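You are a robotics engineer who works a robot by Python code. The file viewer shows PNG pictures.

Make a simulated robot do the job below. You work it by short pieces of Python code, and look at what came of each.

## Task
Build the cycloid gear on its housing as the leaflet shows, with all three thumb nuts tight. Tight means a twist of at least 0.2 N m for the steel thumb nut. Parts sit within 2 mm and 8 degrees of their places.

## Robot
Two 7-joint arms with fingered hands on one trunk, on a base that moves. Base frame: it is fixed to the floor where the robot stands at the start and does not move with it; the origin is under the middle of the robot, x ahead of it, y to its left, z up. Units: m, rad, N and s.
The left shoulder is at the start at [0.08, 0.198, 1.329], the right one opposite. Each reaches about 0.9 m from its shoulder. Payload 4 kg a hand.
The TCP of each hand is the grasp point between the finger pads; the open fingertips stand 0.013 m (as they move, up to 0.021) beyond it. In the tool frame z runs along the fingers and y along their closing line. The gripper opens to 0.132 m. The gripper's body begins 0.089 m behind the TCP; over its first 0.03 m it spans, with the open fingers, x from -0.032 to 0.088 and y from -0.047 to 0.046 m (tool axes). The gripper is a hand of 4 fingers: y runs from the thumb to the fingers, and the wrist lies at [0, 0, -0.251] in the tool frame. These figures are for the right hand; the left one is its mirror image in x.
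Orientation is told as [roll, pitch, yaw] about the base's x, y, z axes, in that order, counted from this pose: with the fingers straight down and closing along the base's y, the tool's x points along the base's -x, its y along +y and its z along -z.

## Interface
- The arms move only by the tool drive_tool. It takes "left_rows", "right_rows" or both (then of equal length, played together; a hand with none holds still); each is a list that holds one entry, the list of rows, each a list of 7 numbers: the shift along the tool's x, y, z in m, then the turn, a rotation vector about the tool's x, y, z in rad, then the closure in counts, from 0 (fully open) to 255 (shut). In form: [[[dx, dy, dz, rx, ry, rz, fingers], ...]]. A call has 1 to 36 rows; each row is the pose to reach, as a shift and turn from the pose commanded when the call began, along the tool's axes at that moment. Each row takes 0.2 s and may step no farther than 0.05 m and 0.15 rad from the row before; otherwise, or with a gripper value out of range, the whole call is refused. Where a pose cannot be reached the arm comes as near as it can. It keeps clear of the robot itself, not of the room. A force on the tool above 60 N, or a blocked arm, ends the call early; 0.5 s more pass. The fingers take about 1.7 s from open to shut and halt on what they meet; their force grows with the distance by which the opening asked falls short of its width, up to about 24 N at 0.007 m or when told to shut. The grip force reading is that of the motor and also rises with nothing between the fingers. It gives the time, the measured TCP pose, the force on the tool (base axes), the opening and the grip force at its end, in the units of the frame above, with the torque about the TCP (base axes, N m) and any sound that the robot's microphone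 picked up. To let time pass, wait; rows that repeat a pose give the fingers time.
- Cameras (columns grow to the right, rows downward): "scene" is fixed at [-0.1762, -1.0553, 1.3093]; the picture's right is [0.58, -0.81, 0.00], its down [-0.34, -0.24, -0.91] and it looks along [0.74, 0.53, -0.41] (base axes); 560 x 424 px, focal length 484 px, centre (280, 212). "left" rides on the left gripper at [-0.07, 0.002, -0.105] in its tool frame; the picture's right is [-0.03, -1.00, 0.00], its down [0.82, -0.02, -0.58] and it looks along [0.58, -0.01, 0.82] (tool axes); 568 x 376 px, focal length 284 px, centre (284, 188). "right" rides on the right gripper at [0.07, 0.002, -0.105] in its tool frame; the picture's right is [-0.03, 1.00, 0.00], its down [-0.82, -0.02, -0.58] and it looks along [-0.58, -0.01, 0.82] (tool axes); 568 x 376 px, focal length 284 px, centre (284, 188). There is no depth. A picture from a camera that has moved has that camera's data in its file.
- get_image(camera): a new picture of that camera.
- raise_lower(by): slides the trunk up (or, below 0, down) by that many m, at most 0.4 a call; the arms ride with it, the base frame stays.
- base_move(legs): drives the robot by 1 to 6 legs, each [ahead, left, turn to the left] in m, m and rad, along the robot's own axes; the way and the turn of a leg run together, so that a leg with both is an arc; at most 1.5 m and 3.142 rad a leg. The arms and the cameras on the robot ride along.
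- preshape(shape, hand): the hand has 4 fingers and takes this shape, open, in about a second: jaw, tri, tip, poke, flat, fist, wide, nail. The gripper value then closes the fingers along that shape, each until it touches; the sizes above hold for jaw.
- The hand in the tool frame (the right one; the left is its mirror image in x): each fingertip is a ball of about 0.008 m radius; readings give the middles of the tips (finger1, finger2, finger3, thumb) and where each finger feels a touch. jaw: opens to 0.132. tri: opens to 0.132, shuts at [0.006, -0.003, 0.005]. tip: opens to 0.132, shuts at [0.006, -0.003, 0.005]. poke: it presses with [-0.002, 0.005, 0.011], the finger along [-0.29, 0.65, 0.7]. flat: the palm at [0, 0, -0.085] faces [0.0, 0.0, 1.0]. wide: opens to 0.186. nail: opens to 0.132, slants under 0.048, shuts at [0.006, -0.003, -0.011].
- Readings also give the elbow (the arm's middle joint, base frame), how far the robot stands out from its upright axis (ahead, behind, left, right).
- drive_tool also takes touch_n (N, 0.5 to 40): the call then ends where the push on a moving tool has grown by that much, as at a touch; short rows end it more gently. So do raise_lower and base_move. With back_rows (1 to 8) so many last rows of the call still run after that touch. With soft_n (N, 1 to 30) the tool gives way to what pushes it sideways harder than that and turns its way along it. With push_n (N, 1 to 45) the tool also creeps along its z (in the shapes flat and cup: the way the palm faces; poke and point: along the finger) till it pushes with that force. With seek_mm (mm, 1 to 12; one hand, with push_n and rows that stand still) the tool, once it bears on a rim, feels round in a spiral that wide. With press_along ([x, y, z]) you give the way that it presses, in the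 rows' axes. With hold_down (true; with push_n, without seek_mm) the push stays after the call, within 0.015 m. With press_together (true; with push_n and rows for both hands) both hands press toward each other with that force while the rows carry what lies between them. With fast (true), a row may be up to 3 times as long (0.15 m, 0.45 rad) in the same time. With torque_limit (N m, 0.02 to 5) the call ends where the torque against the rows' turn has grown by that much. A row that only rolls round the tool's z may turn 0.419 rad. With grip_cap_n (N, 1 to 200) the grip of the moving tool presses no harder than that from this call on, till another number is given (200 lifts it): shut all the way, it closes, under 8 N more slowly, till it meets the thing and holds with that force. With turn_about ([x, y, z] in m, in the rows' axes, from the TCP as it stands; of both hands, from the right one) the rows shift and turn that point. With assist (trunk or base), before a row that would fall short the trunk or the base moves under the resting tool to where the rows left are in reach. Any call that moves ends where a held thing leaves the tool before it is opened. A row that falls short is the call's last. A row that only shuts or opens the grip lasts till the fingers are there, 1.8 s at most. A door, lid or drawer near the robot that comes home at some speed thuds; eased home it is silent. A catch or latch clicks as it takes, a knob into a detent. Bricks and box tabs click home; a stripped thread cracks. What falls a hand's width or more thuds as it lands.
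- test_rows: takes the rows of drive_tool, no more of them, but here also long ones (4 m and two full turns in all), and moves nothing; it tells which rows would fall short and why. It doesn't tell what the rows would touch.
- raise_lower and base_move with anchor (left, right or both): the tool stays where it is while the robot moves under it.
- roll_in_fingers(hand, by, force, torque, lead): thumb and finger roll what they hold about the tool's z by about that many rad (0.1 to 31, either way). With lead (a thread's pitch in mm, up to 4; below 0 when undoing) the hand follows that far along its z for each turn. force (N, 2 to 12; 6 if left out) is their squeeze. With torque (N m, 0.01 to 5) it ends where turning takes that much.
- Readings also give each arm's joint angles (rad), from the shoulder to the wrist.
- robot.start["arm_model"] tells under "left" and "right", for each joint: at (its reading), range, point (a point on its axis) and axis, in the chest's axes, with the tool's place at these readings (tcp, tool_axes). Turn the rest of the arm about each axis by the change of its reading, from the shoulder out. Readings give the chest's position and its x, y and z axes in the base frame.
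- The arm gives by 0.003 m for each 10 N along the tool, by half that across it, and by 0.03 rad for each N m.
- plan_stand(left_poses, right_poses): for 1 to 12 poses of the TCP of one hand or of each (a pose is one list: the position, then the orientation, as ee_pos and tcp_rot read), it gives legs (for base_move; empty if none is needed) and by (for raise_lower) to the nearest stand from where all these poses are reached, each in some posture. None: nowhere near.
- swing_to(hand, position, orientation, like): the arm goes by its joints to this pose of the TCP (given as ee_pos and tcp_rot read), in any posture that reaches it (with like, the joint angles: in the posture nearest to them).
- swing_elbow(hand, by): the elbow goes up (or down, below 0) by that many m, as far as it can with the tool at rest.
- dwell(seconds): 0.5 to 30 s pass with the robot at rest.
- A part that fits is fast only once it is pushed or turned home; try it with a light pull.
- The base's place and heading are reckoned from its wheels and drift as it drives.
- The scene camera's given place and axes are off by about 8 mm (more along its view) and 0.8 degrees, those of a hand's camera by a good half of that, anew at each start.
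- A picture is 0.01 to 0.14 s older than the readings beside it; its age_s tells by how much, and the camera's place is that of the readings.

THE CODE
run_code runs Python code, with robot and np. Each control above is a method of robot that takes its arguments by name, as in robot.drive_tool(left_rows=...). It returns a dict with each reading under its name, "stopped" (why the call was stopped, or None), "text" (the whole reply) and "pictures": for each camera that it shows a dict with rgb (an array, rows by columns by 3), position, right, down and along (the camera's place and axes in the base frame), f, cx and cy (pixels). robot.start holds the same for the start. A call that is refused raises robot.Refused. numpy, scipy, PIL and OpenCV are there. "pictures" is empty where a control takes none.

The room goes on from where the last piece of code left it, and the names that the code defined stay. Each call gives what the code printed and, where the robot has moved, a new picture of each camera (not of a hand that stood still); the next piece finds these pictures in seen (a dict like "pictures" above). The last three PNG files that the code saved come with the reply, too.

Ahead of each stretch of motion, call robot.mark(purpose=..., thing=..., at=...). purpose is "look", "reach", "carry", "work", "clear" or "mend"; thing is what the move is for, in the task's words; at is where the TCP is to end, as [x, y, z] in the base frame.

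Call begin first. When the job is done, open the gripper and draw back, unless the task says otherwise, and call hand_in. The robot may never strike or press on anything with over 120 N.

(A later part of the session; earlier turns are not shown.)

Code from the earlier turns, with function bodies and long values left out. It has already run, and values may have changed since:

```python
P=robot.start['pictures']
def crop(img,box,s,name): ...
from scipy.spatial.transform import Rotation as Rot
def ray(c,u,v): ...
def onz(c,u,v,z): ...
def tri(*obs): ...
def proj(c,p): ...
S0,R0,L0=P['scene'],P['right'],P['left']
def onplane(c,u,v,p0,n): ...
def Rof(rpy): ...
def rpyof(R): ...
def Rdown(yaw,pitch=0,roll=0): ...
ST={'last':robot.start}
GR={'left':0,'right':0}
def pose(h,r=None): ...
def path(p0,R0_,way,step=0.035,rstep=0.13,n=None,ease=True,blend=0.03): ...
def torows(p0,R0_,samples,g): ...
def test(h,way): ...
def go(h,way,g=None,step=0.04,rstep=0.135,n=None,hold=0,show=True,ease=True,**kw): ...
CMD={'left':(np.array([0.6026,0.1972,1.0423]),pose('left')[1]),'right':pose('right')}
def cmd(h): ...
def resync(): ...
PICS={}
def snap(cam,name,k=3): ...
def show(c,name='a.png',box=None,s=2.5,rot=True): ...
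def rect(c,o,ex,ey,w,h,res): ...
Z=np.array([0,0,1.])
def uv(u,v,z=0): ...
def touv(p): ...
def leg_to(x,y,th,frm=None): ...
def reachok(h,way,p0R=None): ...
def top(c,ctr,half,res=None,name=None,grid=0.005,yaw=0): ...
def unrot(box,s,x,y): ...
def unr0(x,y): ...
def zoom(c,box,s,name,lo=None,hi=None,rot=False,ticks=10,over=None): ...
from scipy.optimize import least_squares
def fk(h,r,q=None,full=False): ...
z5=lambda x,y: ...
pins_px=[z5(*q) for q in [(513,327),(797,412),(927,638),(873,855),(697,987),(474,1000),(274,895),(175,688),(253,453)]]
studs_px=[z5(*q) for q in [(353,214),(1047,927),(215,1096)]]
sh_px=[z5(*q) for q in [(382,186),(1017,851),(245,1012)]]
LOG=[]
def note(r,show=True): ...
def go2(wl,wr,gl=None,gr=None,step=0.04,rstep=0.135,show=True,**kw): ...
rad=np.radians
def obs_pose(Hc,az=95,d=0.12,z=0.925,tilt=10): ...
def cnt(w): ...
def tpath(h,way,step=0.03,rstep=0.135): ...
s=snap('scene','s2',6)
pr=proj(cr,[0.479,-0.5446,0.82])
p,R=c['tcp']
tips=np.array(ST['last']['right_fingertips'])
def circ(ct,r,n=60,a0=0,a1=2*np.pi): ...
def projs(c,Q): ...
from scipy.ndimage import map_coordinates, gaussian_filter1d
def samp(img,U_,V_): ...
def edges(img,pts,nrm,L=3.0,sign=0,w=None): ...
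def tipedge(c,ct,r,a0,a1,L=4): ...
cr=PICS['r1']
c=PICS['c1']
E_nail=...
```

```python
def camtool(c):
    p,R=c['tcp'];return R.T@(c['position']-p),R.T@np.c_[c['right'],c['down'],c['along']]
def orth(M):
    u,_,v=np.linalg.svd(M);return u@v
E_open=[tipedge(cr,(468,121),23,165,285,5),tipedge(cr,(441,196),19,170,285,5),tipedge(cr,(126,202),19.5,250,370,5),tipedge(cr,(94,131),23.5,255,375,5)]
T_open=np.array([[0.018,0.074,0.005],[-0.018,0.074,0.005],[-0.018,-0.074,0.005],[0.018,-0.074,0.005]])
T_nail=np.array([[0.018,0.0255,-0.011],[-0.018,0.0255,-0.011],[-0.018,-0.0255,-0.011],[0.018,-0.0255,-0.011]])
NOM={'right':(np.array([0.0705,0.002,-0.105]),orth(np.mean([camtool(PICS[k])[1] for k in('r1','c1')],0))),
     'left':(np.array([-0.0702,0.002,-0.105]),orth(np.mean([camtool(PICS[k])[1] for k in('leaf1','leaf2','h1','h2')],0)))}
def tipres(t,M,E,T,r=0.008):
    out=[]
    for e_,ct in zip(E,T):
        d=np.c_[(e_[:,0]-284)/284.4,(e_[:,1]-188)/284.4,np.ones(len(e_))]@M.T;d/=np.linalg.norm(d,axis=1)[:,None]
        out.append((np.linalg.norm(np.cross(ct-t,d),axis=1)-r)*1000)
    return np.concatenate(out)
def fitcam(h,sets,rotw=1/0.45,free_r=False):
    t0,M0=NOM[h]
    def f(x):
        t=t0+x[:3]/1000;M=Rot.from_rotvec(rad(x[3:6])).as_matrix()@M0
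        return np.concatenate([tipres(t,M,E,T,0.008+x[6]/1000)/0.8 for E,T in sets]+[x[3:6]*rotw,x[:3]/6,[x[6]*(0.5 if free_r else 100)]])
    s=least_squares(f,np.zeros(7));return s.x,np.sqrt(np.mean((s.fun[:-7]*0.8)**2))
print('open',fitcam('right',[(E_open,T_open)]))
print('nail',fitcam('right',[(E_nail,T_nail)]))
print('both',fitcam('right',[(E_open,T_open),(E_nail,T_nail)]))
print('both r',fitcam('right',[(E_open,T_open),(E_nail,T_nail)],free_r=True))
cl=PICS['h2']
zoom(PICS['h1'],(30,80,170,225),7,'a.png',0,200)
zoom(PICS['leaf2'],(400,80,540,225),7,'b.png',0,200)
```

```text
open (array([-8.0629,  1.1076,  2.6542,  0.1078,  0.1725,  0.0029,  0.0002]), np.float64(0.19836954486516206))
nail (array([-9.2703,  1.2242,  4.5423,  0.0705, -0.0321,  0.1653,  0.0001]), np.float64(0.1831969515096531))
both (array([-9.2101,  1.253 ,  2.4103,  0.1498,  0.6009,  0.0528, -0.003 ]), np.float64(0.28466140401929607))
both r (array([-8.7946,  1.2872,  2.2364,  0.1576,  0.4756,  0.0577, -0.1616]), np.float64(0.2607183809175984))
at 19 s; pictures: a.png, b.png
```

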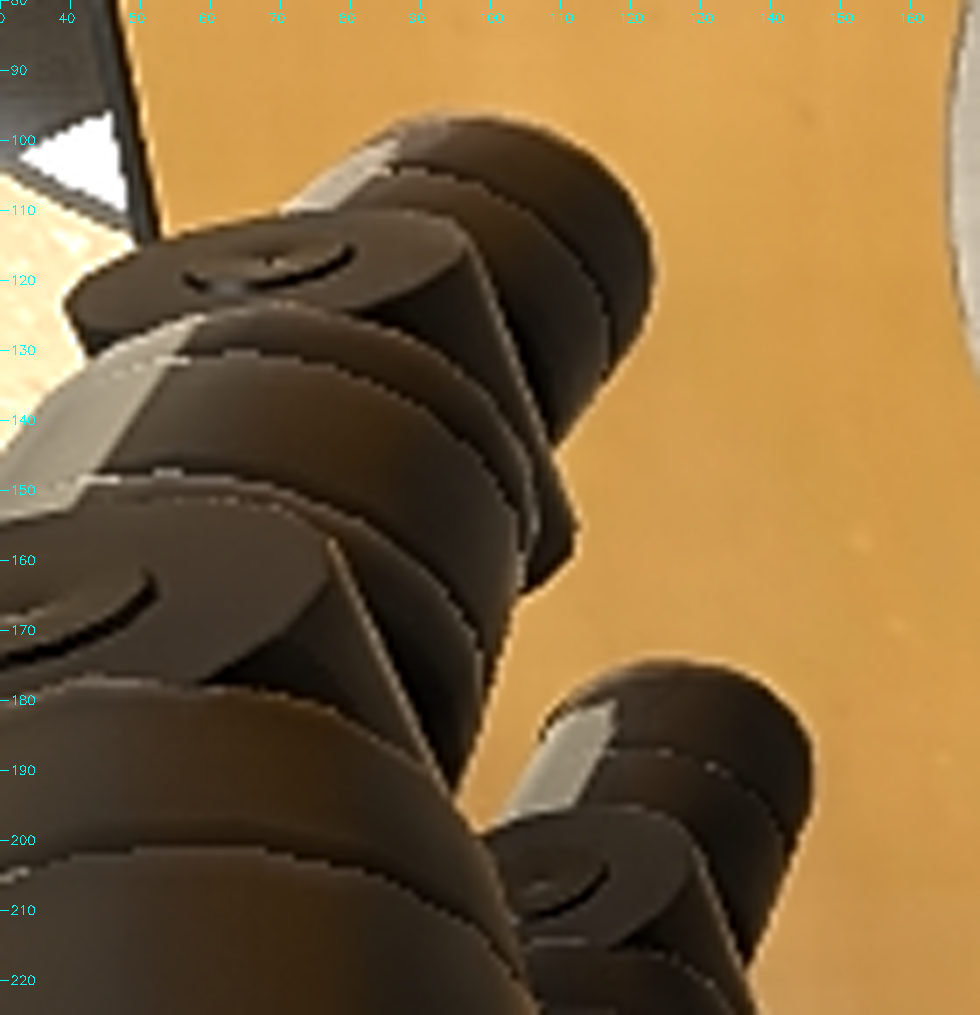

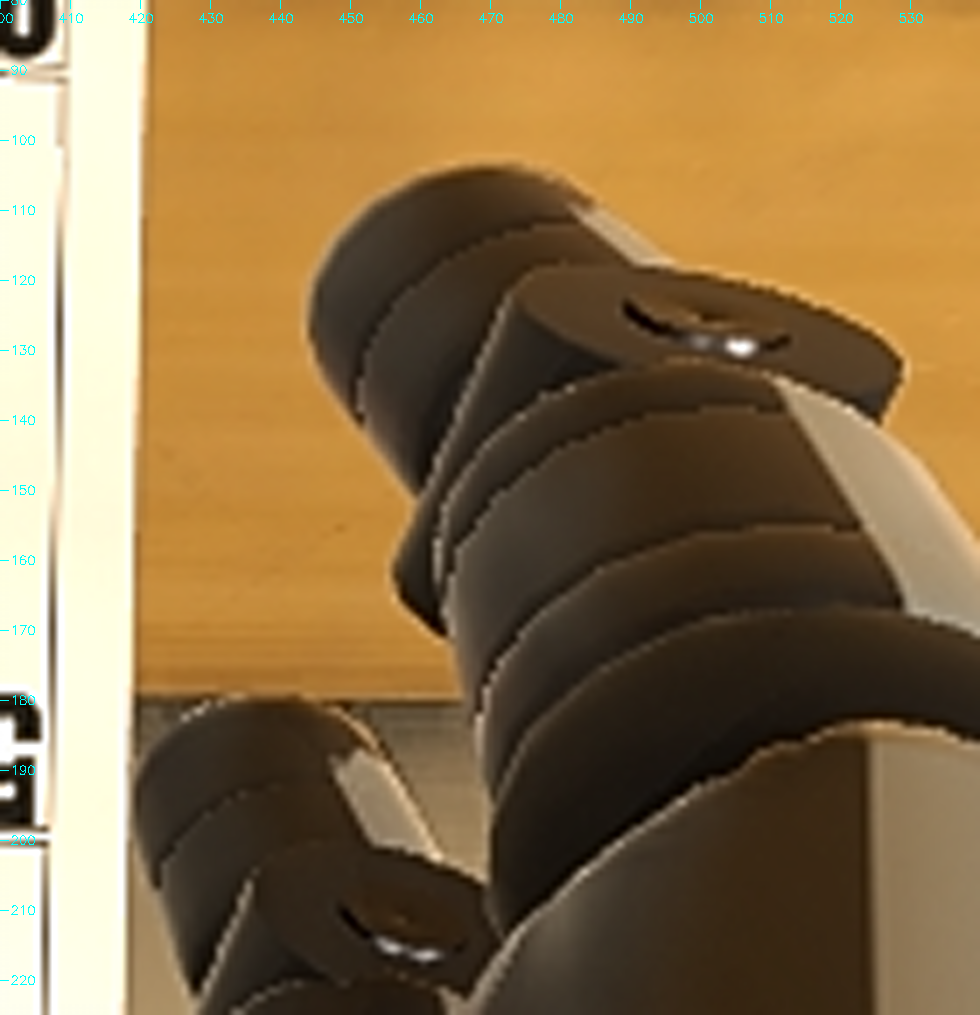

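```python
h1=PICS['h1']
E_L=[tipedge(h1,(99,120),23.5,265,375,5),tipedge(h1,(127,194),19.5,255,370,5),tipedge(L0,(438,199),19,170,280,5),tipedge(PICS['leaf2'],(468,127),23.5,165,280,5)]
T_L=np.array([[-0.018,0.074,0.005],[0.018,0.074,0.005],[0.018,-0.074,0.005],[-0.018,-0.074,0.005]])
xl,e_=fitcam('left',[(E_L,T_L)]);print(xl,e_)
xr,e_=fitcam('right',[(E_open,T_open),(E_nail,T_nail)],rotw=4,free_r=True);print(xr,e_)
CAL={}
def setcal(h,x): CAL[h]=(NOM[h][0]+np.array(x[:3])/1000,Rot.from_rotvec(rad(x[3:6])).as_matrix()@NOM[h][1])
setcal('left',xl);setcal('right',xr)
def fix(c,tcp=None):
    h=c['cam'];p,R=tcp if tcp is not None else c.get('cmd',c['tcp']);t,M=CAL[h];W=R@M
    d=dict(c);d.update(position=p+R@t,right=W[:,0],down=W[:,1],along=W[:,2],f=284.4,cx=284.,cy=188.);return d
_snap=snap
def snap(cam,name,k=6):
    c=_snap(cam,name,k)
    if cam!='scene':
        c['cmd']=CMD[cam];c['tips']=np.array(ST['last'][cam+'_fingertips']);c['w']=ST['last'][cam+'_width']
        return fix(c)
    return c
def fitcurves(c,model,x0,sig=None,iters=4,L=(4,2.5,1.5,1.2),minb=4,ret=False):
    """model(x)-> list of (pts3d, tangents3d, sign/weights); c may be a list of cameras if model returns camera index first"""
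    x=np.array(x0,float);sig=np.array(sig if sig is not None else [1e3]*len(x),float)
    for it in range(iters):
        obs=[]
        for cam,Q,T,sg in model(x):
            a=projs(cam,Q);b=projs(cam,Q+T*1e-4);t=(b-a);t/=np.linalg.norm(t,axis=1)[:,None];nr=np.c_[t[:,1],-t[:,0]]
            e_,st=edges(cam['rgb'],a,nr,L[min(it,len(L)-1)],**({'w':sg} if hasattr(sg,'__len__') else {'sign':sg}))
            ok=(st>minb)&(a[:,0]>2)&(a[:,0]<566)&(a[:,1]>2)&(a[:,1]<374)
            obs.append((e_,nr,ok))
        def f(y): return np.concatenate([(((projs(m[0],m[1])-e_)*nr).sum(1))[ok] for m,(e_,nr,ok) in zip(model(y),obs)]+[(y-x0)/sig])
        s=least_squares(f,x,loss='soft_l1',f_scale=0.4,x_scale=np.minimum(sig,0.01));x=s.x
    res=s.fun[:-len(x)]
    return (x,float(np.median(abs(res))),len(res),obs) if ret else (x,float(np.median(abs(res))),len(res))
def arc(ct,r,a0=0,a1=360,n=40):
    a=rad(np.linspace(a0,a1,n,endpoint=False));return np.array(ct)+r*np.c_[np.cos(a),np.sin(a),0*a],np.c_[-np.sin(a),np.cos(a),0*a]
def seg(p,q,n=10):
    p,q=np.array(p),np.array(q);t=np.linspace(0,1,n)[:,None];return p+(q-p)*t,np.tile((q-p)/np.linalg.norm(q-p),(n,1))
def dirv(a): return np.array([np.cos(rad(a)),np.sin(rad(a)),0])
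PICS['c1']['cmd']=CMD['right']
c=fix(PICS['c1']);cr=fix(PICS['r1'])
print('cam top',tri((c,288.1,140.6),(cr,*pr)));print('bearing',tri((c,418.3,41.5),(cr,125,21)))
q=tri((c,288.1,140.6),(cr,*pr))[0]
zt_=q[2]
print('outer',np.linalg.norm(onz(c,267,140,zt_)-onz(c,309.3,140,zt_)))
a,b=onz(c,281,137.7,zt_),onz(c,296,140.2,zt_);print('flat dir',np.degrees(np.arctan2(*(b-a)[[1,0]])))
top(c,q,0.016,name='a.png',grid=0.002)
```

```text
[ 8.3076 -0.2717  0.3177  0.0888 -0.2884  0.2983  0.0002] 0.16984068737580024
[-8.3819  1.2005  2.4826  0.1252  0.2456  0.0387 -0.1722] 0.27149218373782885
cam top (array([ 0.4869, -0.5505,  0.8131]), [0.00041748117484523875, 0.0004174811748455262])
bearing (array([ 0.5048, -0.4711,  0.8088]), [0.000259049344558485, 0.00025904934455877183])
outer 0.024599740347293494
flat dir 28.269369137859055
at 19 s; pictures: a.png
```

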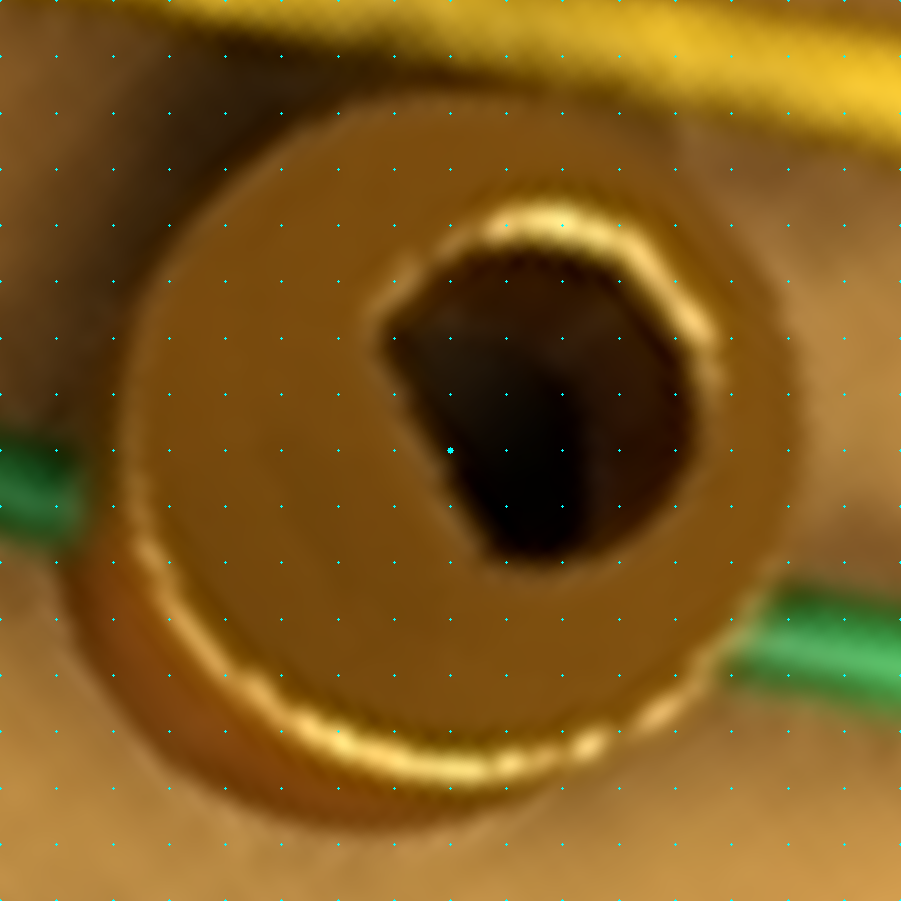

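```python
for k,h in (('R0','right'),('L0','left')):
    d=dict(P[h]);d['cam']=h;d['tcp']=pose(h,robot.start);PICS[k]=d
def dot(c,u,v,r=3):
    g=c['rgb'].astype(float).mean(-1);u0,v0=int(u),int(v);a=g[v0-r:v0+r+1,u0-r:u0+r+1];w=np.clip(np.median(a)-a-4,0,None)
    Y,X=np.mgrid[v0-r:v0+r+1,u0-r:u0+r+1];return (w*X).sum()/w.sum()+0.5,(w*Y).sum()/w.sum()+0.5
h1=PICS['h1'];h2=PICS['h2']
zoom(h1,(140,260,380,376),5,'a.png',0,220)
zoom(PICS['r1'],(270,0,440,260),4,'b.png',0,250)
zoom(PICS['L0'],(280,0,568,80),5,'c.png',0,220)
for nm,a,b0 in (('postA top',(853,488),(1160,180)),('bolt',(841,901),(195,130))):
    for F in (lambda x:x,fix):
        print(nm,tri((F(PICS['leaf1']),*unrot(b_:=(100,100,250,240),8,*a)),(F(PICS['L0']),*unr0(*b0))))
```

```text
postA top (array([ 0.6147, -0.2079,  0.6524]), [0.022370611485357343, 0.02237061148535722])
postA top (array([ 0.6051, -0.2324,  0.6297]), [0.018186450060225734, 0.018186450060225803])
bolt (array([0.6441, 0.0818, 0.8103]), [0.00544072014376933, 0.005440720143769531])
bolt (array([0.6387, 0.0771, 0.8079]), [0.00014737067151806036, 0.00014737067151804204])
at 19 s; pictures: a.png, b.png, c.png
```

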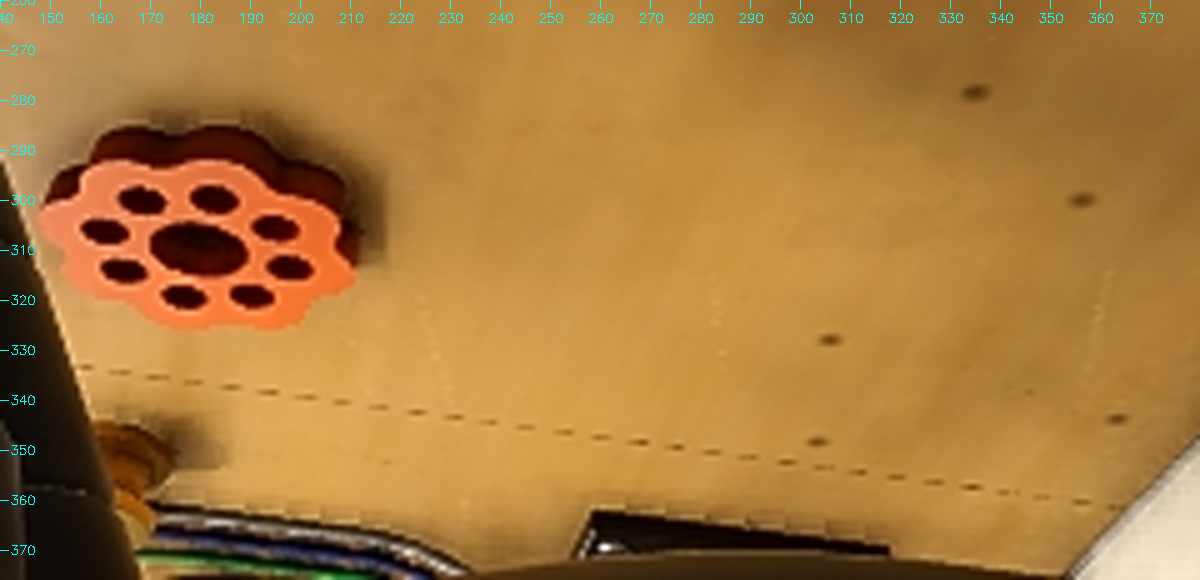

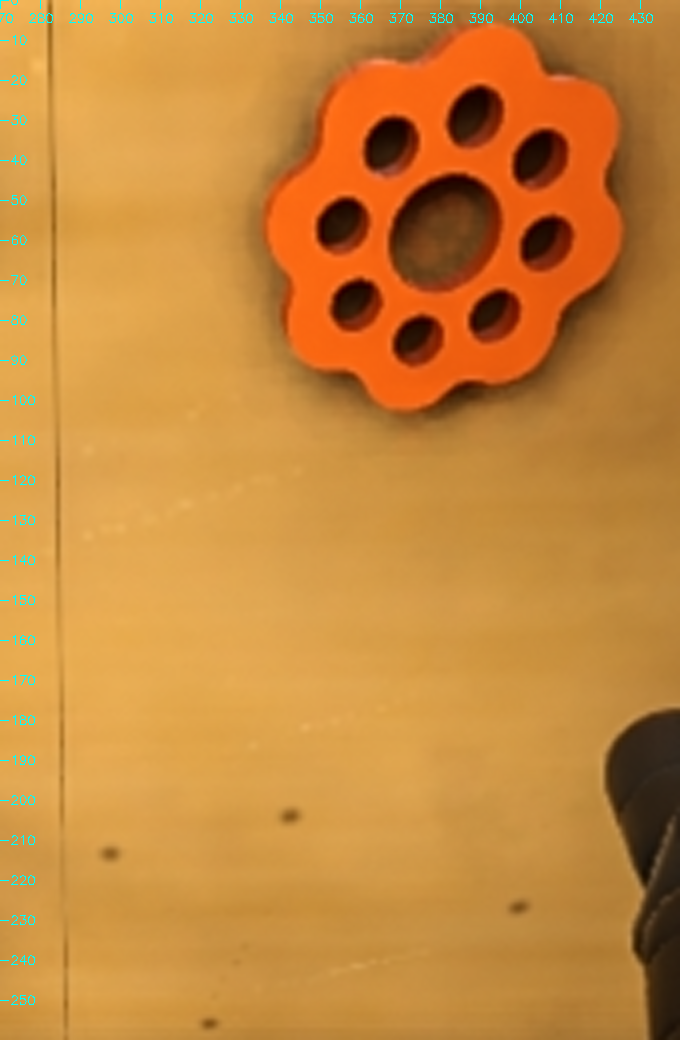

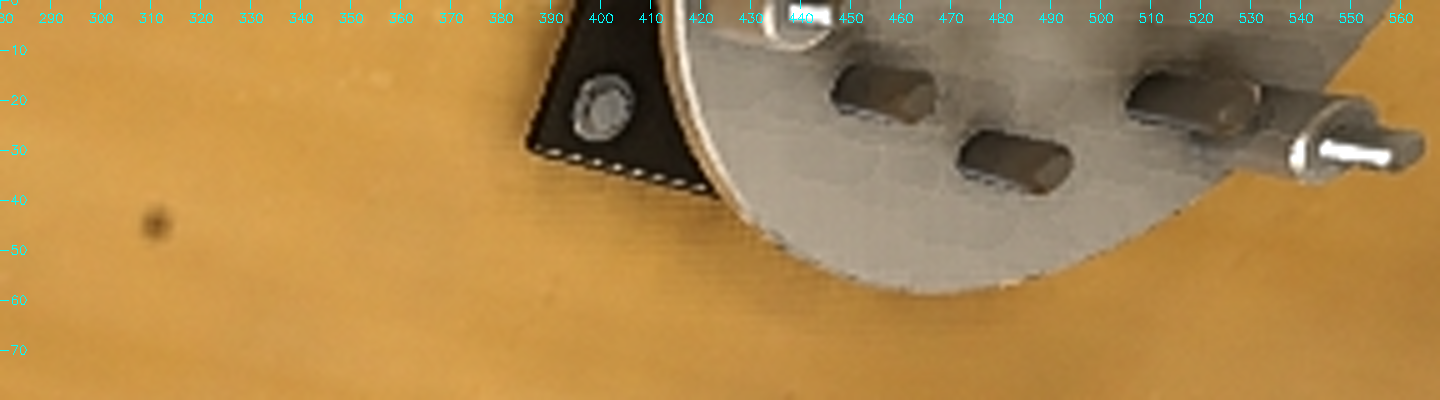

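```python
K=PICS
z6=lambda x,y:(200+x/6,110+y/6)
OBS=[] # (pic, point name, u, v, sigma)
def add(nm,isdot=False,sg=0.5,**kw):
    for k,q in kw.items():
        q=dot(K[k],*q) if isdot else q;OBS.append((k,nm,q[0],q[1],sg))
add('D1',True,r1=(297.3,213.3),h1=(303.4,348.2),R0=(207,291.7))
add('D2',True,r1=(342.5,204),h1=(305.9,327.8),R0=(242,289.7))
add('D3',True,r1=(399.7,226.8),h1=(356.3,299.8),R0=(287,308),h2=(340,292))
add('D4',True,r1=(322.3,255.8),h1=(363.3,343.7),R0=(228,320.5))
add('D5',True,h1=(335,278.3),R0=(310.5,295.3),h2=(323.5,279.5))
add('D6',True,L0=(311,44.7),leaf1=(122.5,45.5),h2=(203.5,17))
add('or',r1=(381.3,58.3),h1=(179.6,309.8),R0=(262.2,215.6))
add('cam',sg=0.8,c1=(288.1,140.6),r1=tuple(pr));add('brg',sg=1,c1=(418.3,41.8),r1=(125,21))
add('nut3',leaf1=(213.0,78.6),h2=(342.5,37.5),sg=0.8)
for i,q in enumerate(pins_px): add('p%d'%i,h1=q)
for i,q in enumerate(studs_px): add('s%d'%i,h1=q)
for i,q in enumerate(sh_px): add('t%d'%i,h1=q,sg=0.7)
add('pil',h1=(270.6,147.2),h2=z6(472,785),sg=0.7)
for i,q in {1:(653,625),2:(758,730),3:(718,843),4:(577,910),5:(401,916),6:(245,857),7:(176,753),8:(247,642),0:(444,583)}.items(): add('p%d'%i,h2=z6(*q),sg=0.8)
for i,q in {0:(344,637),1:(840,941),2:(208,1023)}.items(): add('s%d'%i,h2=z6(*q),sg=0.8)
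add('t0',h2=z6(351,541),sg=1);add('t1',h2=z6(825,856),sg=1);add('t2',h2=z6(218,932),sg=1)
z7=lambda x,y:(280+x/5,y/5)
add('s2',L0=z7(1406,148));add('p8',L0=z7(914,102));add('p7',L0=z7(1052,172));add('p6',L0=z7(1240,110))
for nm,q in (('s1',(364,120)),('s0',(851,490)),('p0',(724,503)),('p1',(525,440)),('p2',(423,322)),('p3',(447,212)),('p4',(575,157)),('p5',(753,168))): add(nm,leaf1=unrot((100,100,250,240),8,*q),sg=1)
free=['D1','D2','D3','D4','D5','D6','or','cam','brg','nut3'];pics=['R0','L0','leaf1','r1','h1','h2','c1']
init=[]
for nm in free:
    o=[x for x in OBS if x[1]==nm][0];init+=list(onz(fix(K[o[0]],K[o[0]]['tcp']),o[2],o[3],0.805 if nm[0]=='D' else 0.813))
# housing: x,y,theta,Rpin,zpin,Rpost,dtheta,zstud,zshoulder,zpilot
x0=np.r_[xl[:6],xr[:6],np.zeros(3),np.zeros(6*len(pics)),init,0.674,0.02,100,0.042,0.868,0.058,10,0.895,0.88,0.872,0.805]
def unpack(x):
    i=15+6*len(pics);F=x[i:i+3*len(free)].reshape(-1,3);hh=x[i+3*len(free):]
    pt={n:F[k] for k,n in enumerate(free)};ct=np.array([hh[0],hh[1],0])
    for k in range(9): pt['p%d'%k]=ct+hh[3]*dirv(hh[2]-40*k)+Z*hh[4]
    for k in range(3):
        pt['s%d'%k]=ct+hh[5]*dirv(hh[2]+hh[6]-120*k)+Z*hh[7];pt['t%d'%k]=ct+hh[5]*dirv(hh[2]+hh[6]-120*k)+Z*hh[8]
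    pt['pil']=ct+Z*hh[9]
    setcal('left',x[:6]);setcal('right',x[6:12]);cams={}
    for k,n in enumerate(pics):
        p,R=K[n]['tcp'];d=x[15+6*k:21+6*k];p=p+d[:3]/1000;R=Rot.from_rotvec(d[3:]/1000).as_matrix()@R
        if n in('R0','L0','leaf1'):
            B=Rot.from_rotvec([0,0,x[14]/1000]).as_matrix();p=B@p+np.r_[x[12:14]/1000,0];R=B@R
        cams[n]=fix(K[n],(p,R))
    return pt,cams,hh
def f(x):
    pt,cams,hh=unpack(x);r=[]
    for k,nm,u,v,sg in OBS: r+=list((proj(cams[k],pt[nm])-[u,v])/sg)
    r+=[(pt[n][2]-hh[10])/0.0003 for n in free[:6]]
    r+=list(tipres(*CAL['left'],E_L,T_L)/1.0)+list(tipres(*CAL['right'],E_open,T_open)/1.0)+list(tipres(*CAL['right'],E_nail,T_nail)/2.0)
    r+=list(x[3:6]/0.5)+list(x[9:12]/0.5)+list(x[12:15]/10)+list((x[15:15+6*len(pics)].reshape(-1,6)/[1.2,1.2,1.2,2.5,2.5,2.5]).ravel())
    return np.array(r)
s=least_squares(f,x0,loss='soft_l1',x_scale='jac');pt,cams,hh=unpack(s.x)
print('L',s.x[:6],'R',s.x[6:12],'base',s.x[12:15]);print(s.x[15:15+6*len(pics)].reshape(-1,6));print('housing',hh)
for n in free[6:]: print(n,pt[n])
rr=s.fun[:2*len(OBS)].reshape(-1,2);print('rms',np.sqrt((rr**2).mean()),[(OBS[i][:2],rr[i].round(1)) for i in range(len(OBS)) if abs(rr[i]).max()>2])
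```

```text
L [ 7.7538 -0.3582  0.5975  0.0697 -0.0154  0.3257] R [-7.8666  1.1163  2.9537  0.1037 -0.0201  0.0134] base [-1.9221  0.718   2.8166]
[[ 0.0938  0.7125  0.4398  0.4167 -1.3998  1.1227]
 [ 0.4264 -1.1553  0.1451 -0.5162 -0.6151 -0.8946]
 [-0.5803  0.2344  0.2286  0.3577  0.8816  0.0463]
 [-0.2793 -0.2249 -0.3102 -0.1922  0.4536 -0.9721]
 [-0.2778 -0.0111 -1.3086 -1.6517 -0.0432 -0.3883]
 [ 0.2113  0.4777  0.3243 -0.392  -0.3898  0.7259]
 [ 0.3795 -0.2258  0.0905 -0.0075 -0.1001 -0.1736]]
housing [ 0.6754  0.021  99.9427  0.0422  0.8706  0.0562 10.1226  0.8895  0.8741  0.8733  0.7984]
or [ 0.5764 -0.2563  0.8088]
cam [ 0.4869 -0.5511  0.8115]
brg [ 0.5048 -0.4711  0.8079]
nut3 [0.7037 0.169  0.8101]
rms 0.49784576828104965 []
at 19 s; pictures: none, as the robot has not moved
```

```python
BA=dict(pt=pt,cams=cams,hh=hh.copy(),x=s.x.copy())
Hx,Hy=hh[:2]
a1,a2=cams['h1'],cams['h2']
# plate top edge: far side in both views
def m(x): return [(a1,*arc([x[0],x[1],x[2]],x[3],-115,-65,14),0),(a1,*arc([x[0],x[1],x[2]],x[3],150,200,14),0),(a1,*arc([x[0],x[1],x[2]],x[3],5,25,6),0),(a2,*arc([x[0],x[1],x[2]],x[3],-120,-70,14),0),(a2,*arc([x[0],x[1],x[2]],x[3],175,205,8),0)]
x=fitcurves(a1,m,[Hx,Hy,0.844,0.066],[0.0002,0.0002,1,1],L=(6,4,2,1.5));print('plate',x);zf=x[0][2];Rp=x[0][3]
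def hmodel(Hx,Hy,th,zf,zsh=None):
    L=[circ([Hx,Hy,zf],Rp,200)]
    for k in range(9):
        q=np.array([Hx,Hy,0])+hh[3]*dirv(th-40*k);L+=[circ(q+Z*zf,0.004,20),circ(q+Z*hh[4],0.0024,14)]
    for k in range(3):
        q=np.array([Hx,Hy,0])+hh[5]*dirv(th+10-120*k);L+=[circ(q+Z*zf,0.007,24),circ(q+Z*hh[8],0.007,24),circ(q+Z*hh[7],0.0022,14)]
    L+=[circ([Hx,Hy,zf],0.006,24),circ([Hx,Hy,zsh or zf+0.02],0.006,24),circ([Hx,Hy,hh[9]],0.002,12)]
    return np.vstack(L)
M=hmodel(Hx,Hy,hh[2],zf)
zoom(a1,(180,10,380,225),5,'a.png',10,170,over=[(projs(a1,M),(255,0,0))])
zoom(a2,(200,150,360,290),7,'b.png',10,170,over=[(projs(a2,M),(255,0,0))])
cc=cams['c1'];q=pt['cam']
def m(x): return [(cc,*arc([x[0],x[1],q[2]],x[2],-130,20,24),0),(cc,*arc([x[0],x[1],x[3]],x[2],110,170,14),0)]
x=fitcurves(cc,m,[q[0],q[1],0.012,0.801],L=(3,2,1.5));print('cam',x)
zoom(cc,(258,105,320,170),15,'c.png',0,220,ticks=5,over=[(projs(cc,np.vstack([circ([*x[0][:2],q[2]],x[0][2]),circ([*x[0][:2],x[0][3]],x[0][2])])),(255,0,0))])
```

```text
plate (array([0.6757, 0.0211, 0.8478, 0.0656]), 0.17954883577116076, 55)
cam (array([ 0.4875, -0.5496,  0.0138,  0.8084]), 0.5634425797896501, 38)
at 19 s; pictures: a.png, b.png, c.png
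```

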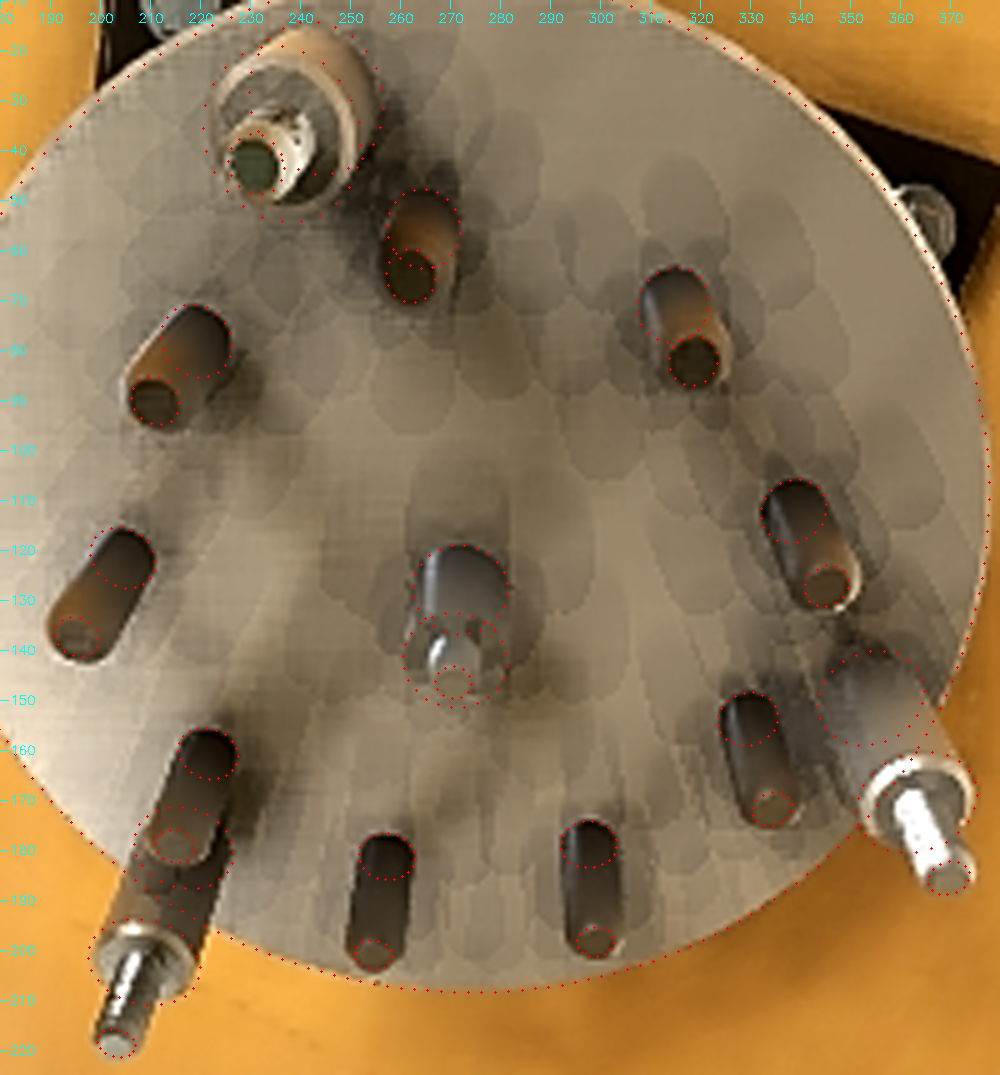

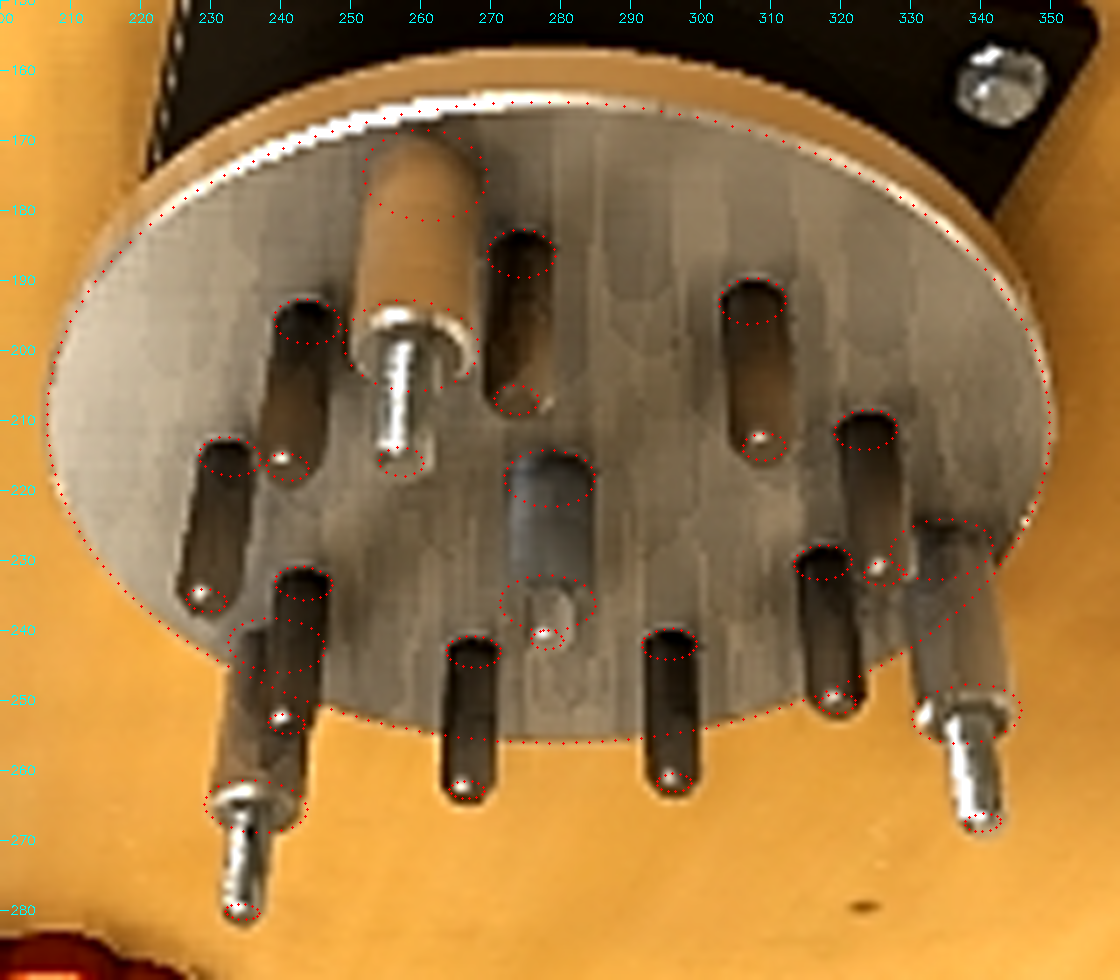

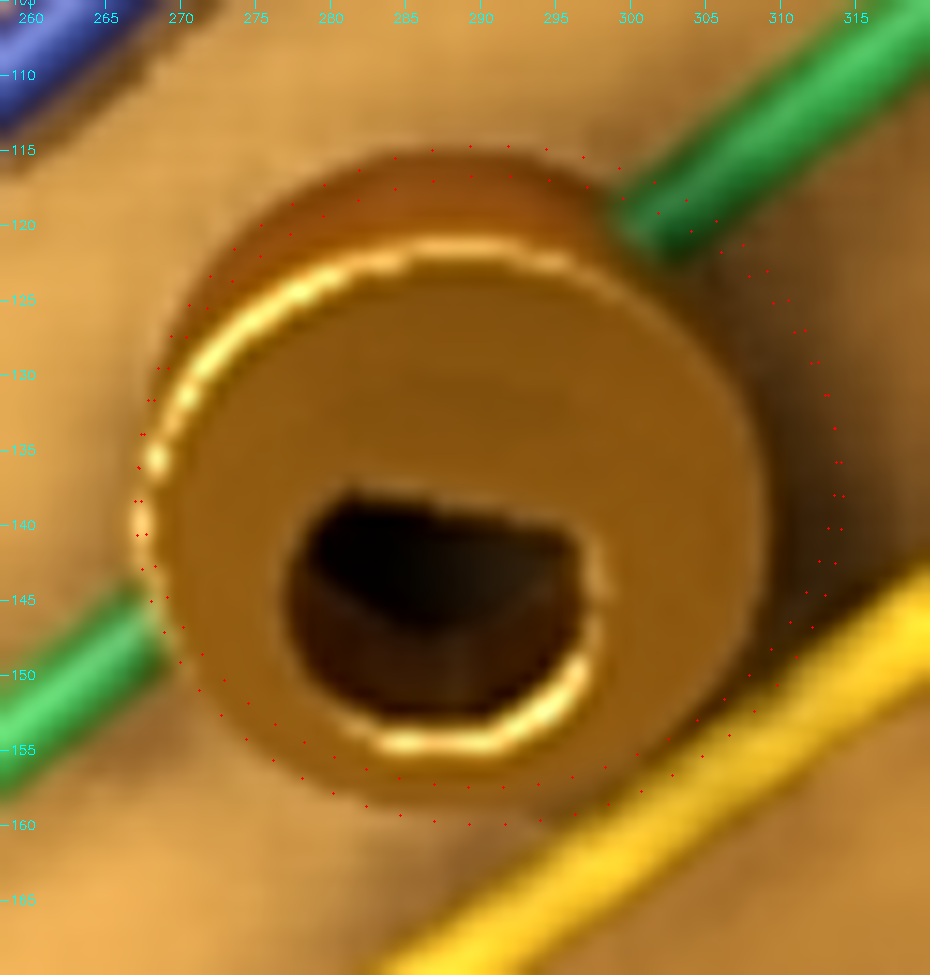

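```python
PP={'right':np.array([0.018,0,0.005]),'left':np.array([-0.018,0,0.005])}
def at(pt_,R,h='right',off=None): return np.array(pt_)-R@(PP[h] if off is None else off),R
def tchain(h,way):
    p0,R0_=cmd(h)
    return robot.test_rows(**{h+'_rows':[torows(p0,R0_,[(np.array(p,float),R) for p,R in way],GR[h])]})['text'].split('\n')[0]
camc=np.array([0.4869,-0.5511,0.808])
for yaw in (-50,-75,-100,-120):
    Rg=Rdown(rad(yaw),rad(-25));Rp_=Rdown(rad(yaw+127),rad(-25));Rm=Rdown(rad(yaw+60),rad(-25))
    print(yaw,tchain('right',[at(camc+Z*0.035,Rg),at(camc,Rg),at(camc+Z*0.08,Rg),at([0.63,-0.27,0.93],Rm),at([Hx,Hy,0.91],Rp_),at([Hx,Hy,0.86],Rp_)]))
```

```text
-50 every row is in reach
-75 every row is in reach
-100 every row is in reach
-120 every row is in reach
at 19 s; pictures: scene
```

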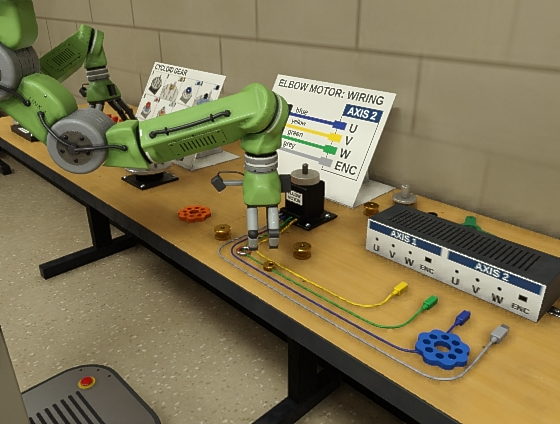

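```python
Rg=Rdown(rad(-62),rad(-25))
tp=at(camc+Z*0.022,Rg)
robot.mark(purpose='reach',thing='brass cam',at=at(camc,Rg)[0].tolist())
r=note(robot.preshape(shape='tip',hand='right'),False);GR['right']=0
r=go('right',[tp],g=cnt(0.040),rstep=0.085,step=0.02,hold=1)
print(r['right_fingertips'],r['right_joint angles'])
c=snap('right','c2',8);show(c)
```

```text
t 22.2 stopped None base [0.2119, -0.0581, -0.162]
  left [0.6663 0.149  0.9222] [-0.002  0.17   1.659] F [-0.2, -0.7, -0.7] T [0.03, -0.02, 0.04] w 0.1319 g 0.0
  right [ 0.4931 -0.5635  0.8438] [ 0.002 -0.436 -1.081] F [-1.0, 1.2, -0.3] T [0.0, -0.01, 0.01] w 0.0399 g 0.0
[[0.0185, 0.0273, 0.0049], [-0.0177, 0.0282, 0.0057], [-0.0177, -0.028, 0.005], [0.0178, -0.0286, 0.0048]] [0.677, -0.532, 0.646, 1.676, 2.555, 1.63, 1.321]
at 22 s; pictures: scene, right, a.png
```

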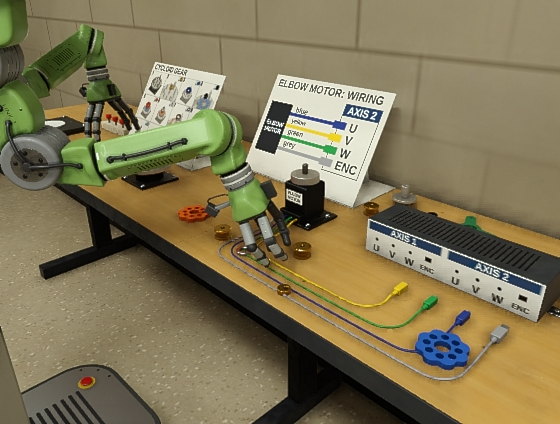

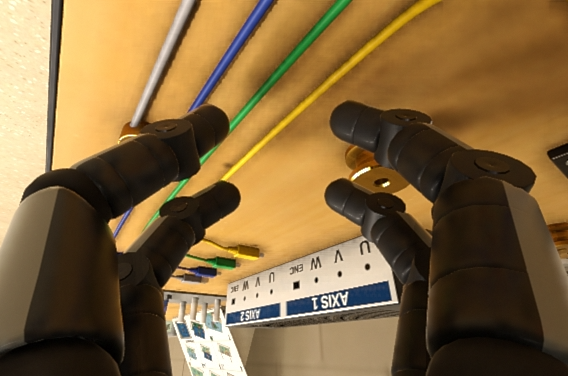

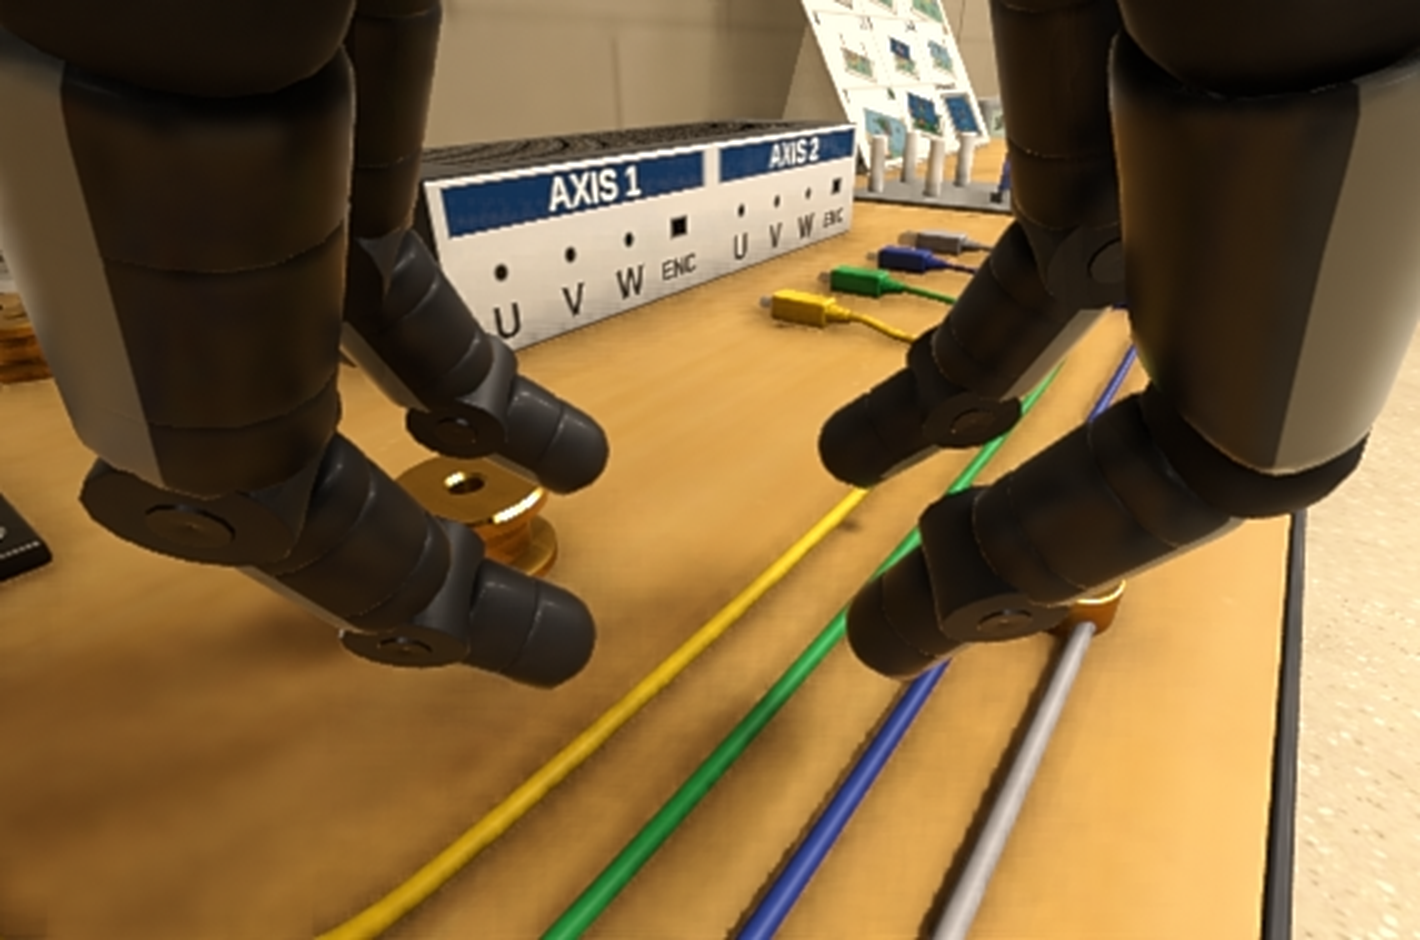

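```python
print(LOG[-2]['text']);print('-----');print(LOG[-1]['text'])
s3=snap('scene','s3',6)
zoom(s3,(200,180,340,320),7,'a.png',0,220)
zoom(c,(100,95,250,190),8,'b.png',0,220)
print(onz(S0,269,267,0.815),onz(S0,284,289,0.815))
print('old place in c2',proj(c,camc))
```

```text
time: 19.5
left_ee_pos: [0.6662, 0.1488, 0.9223]
left_tcp_rot: [-0.004, 0.17, 1.659]
left_force: [0.2, 0.3, 0.1]
left_ft_torque: [-0.01, 0.01, 0.01]
left_width: 0.1319
left_grip_force: 0.0
left_shape: jaw
left_fingertips: [[-0.0177, 0.0742, 0.0055], [0.0176, 0.074, 0.0052], [0.0177, -0.0735, 0.0044], [-0.0181, -0.0738, 0.0052]]
left_joint angles: [0.361, -0.536, 1.21, 1.269, 2.306, 2.545, -1.061]
left_elbow: [0.371, 0.1348, 1.0955]
right_ee_pos: [0.4763, -0.5449, 0.862]
right_tcp_rot: [0.003, 0.003, -0.871]
right_force: [-0.4, -0.1, -0.9]
right_ft_torque: [0.04, 0.0, 0.04]
right_width: 0.1282
right_grip_force: 0.0
right_shape: tip
right_fingertips: [[0.0172, 0.0719, 0.0054], [-0.0177, 0.0722, 0.0065], [-0.0188, -0.0714, 0.0062], [0.0184, -0.0732, 0.0066]]
right_joint angles: [0.749, -0.408, 0.953, 1.299, 2.281, 2.335, 0.665]
right_elbow: [0.2889, -0.3055, 1.0671]
trunk travel left (down, up): [-0.757, 0.083]
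robot x, y, heading: [0.2119, -0.0581, -0.162]
stands out: [0.503, 0.275, 0.392, 0.517]
chest position: [0.2127, -0.0583, 1.3471]
chest axes: [[0.9865, -0.1637, -0.0013], [0.1637, 0.9865, 0.0003], [0.0012, -0.0005, 1.0]]
-----
time: 22.2
left_ee_pos: [0.6663, 0.149, 0.9222]
left_tcp_rot: [-0.002, 0.17, 1.659]
left_force: [-0.2, -0.7, -0.7]
left_ft_torque: [0.03, -0.02, 0.04]
left_width: 0.1319
left_grip_force: 0.0
left_shape: jaw
left_fingertips: [[-0.0177, 0.0742, 0.0055], [0.0176, 0.074, 0.0052], [0.0177, -0.0735, 0.0044], [-0.0181, -0.0738, 0.0052]]
left_joint angles: [0.361, -0.536, 1.21, 1.269, 2.306, 2.545, -1.061]
left_elbow: [0.371, 0.1348, 1.0955]
right_ee_pos: [0.4931, -0.5635, 0.8438]
right_tcp_rot: [0.002, -0.436, -1.081]
right_force: [-1.0, 1.2, -0.3]
right_ft_torque: [0.0, -0.01, 0.01]
right_width: 0.0399
right_grip_force: 0.0
right_shape: tip
right_fingertips: [[0.0185, 0.0273, 0.0049], [-0.0177, 0.0282, 0.0057], [-0.0177, -0.028, 0.005], [0.0178, -0.0286, 0.0048]]
right_joint angles: [0.677, -0.532, 0.646, 1.676, 2.555, 1.63, 1.321]
right_elbow: [0.2366, -0.2422, 1.0379]
right joints allow a turn about the tool's z of: [1.571, -3.142]
trunk travel left (down, up): [-0.757, 0.083]
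robot x, y, heading: [0.2119, -0.0581, -0.162]
stands out: [0.503, 0.275, 0.392, 0.503]
chest position: [0.2125, -0.0579, 1.3471]
chest axes: [[0.9865, -0.1637, -0.0011], [0.1637, 0.9865, 0.0001], [0.001, -0.0002, 1.0]]
[ 0.4842 -0.556   0.815 ] [ 0.4376 -0.6251  0.815 ]
old place in c2 [279.5133  86.0053]
at 22 s; pictures: a.png, b.png
```

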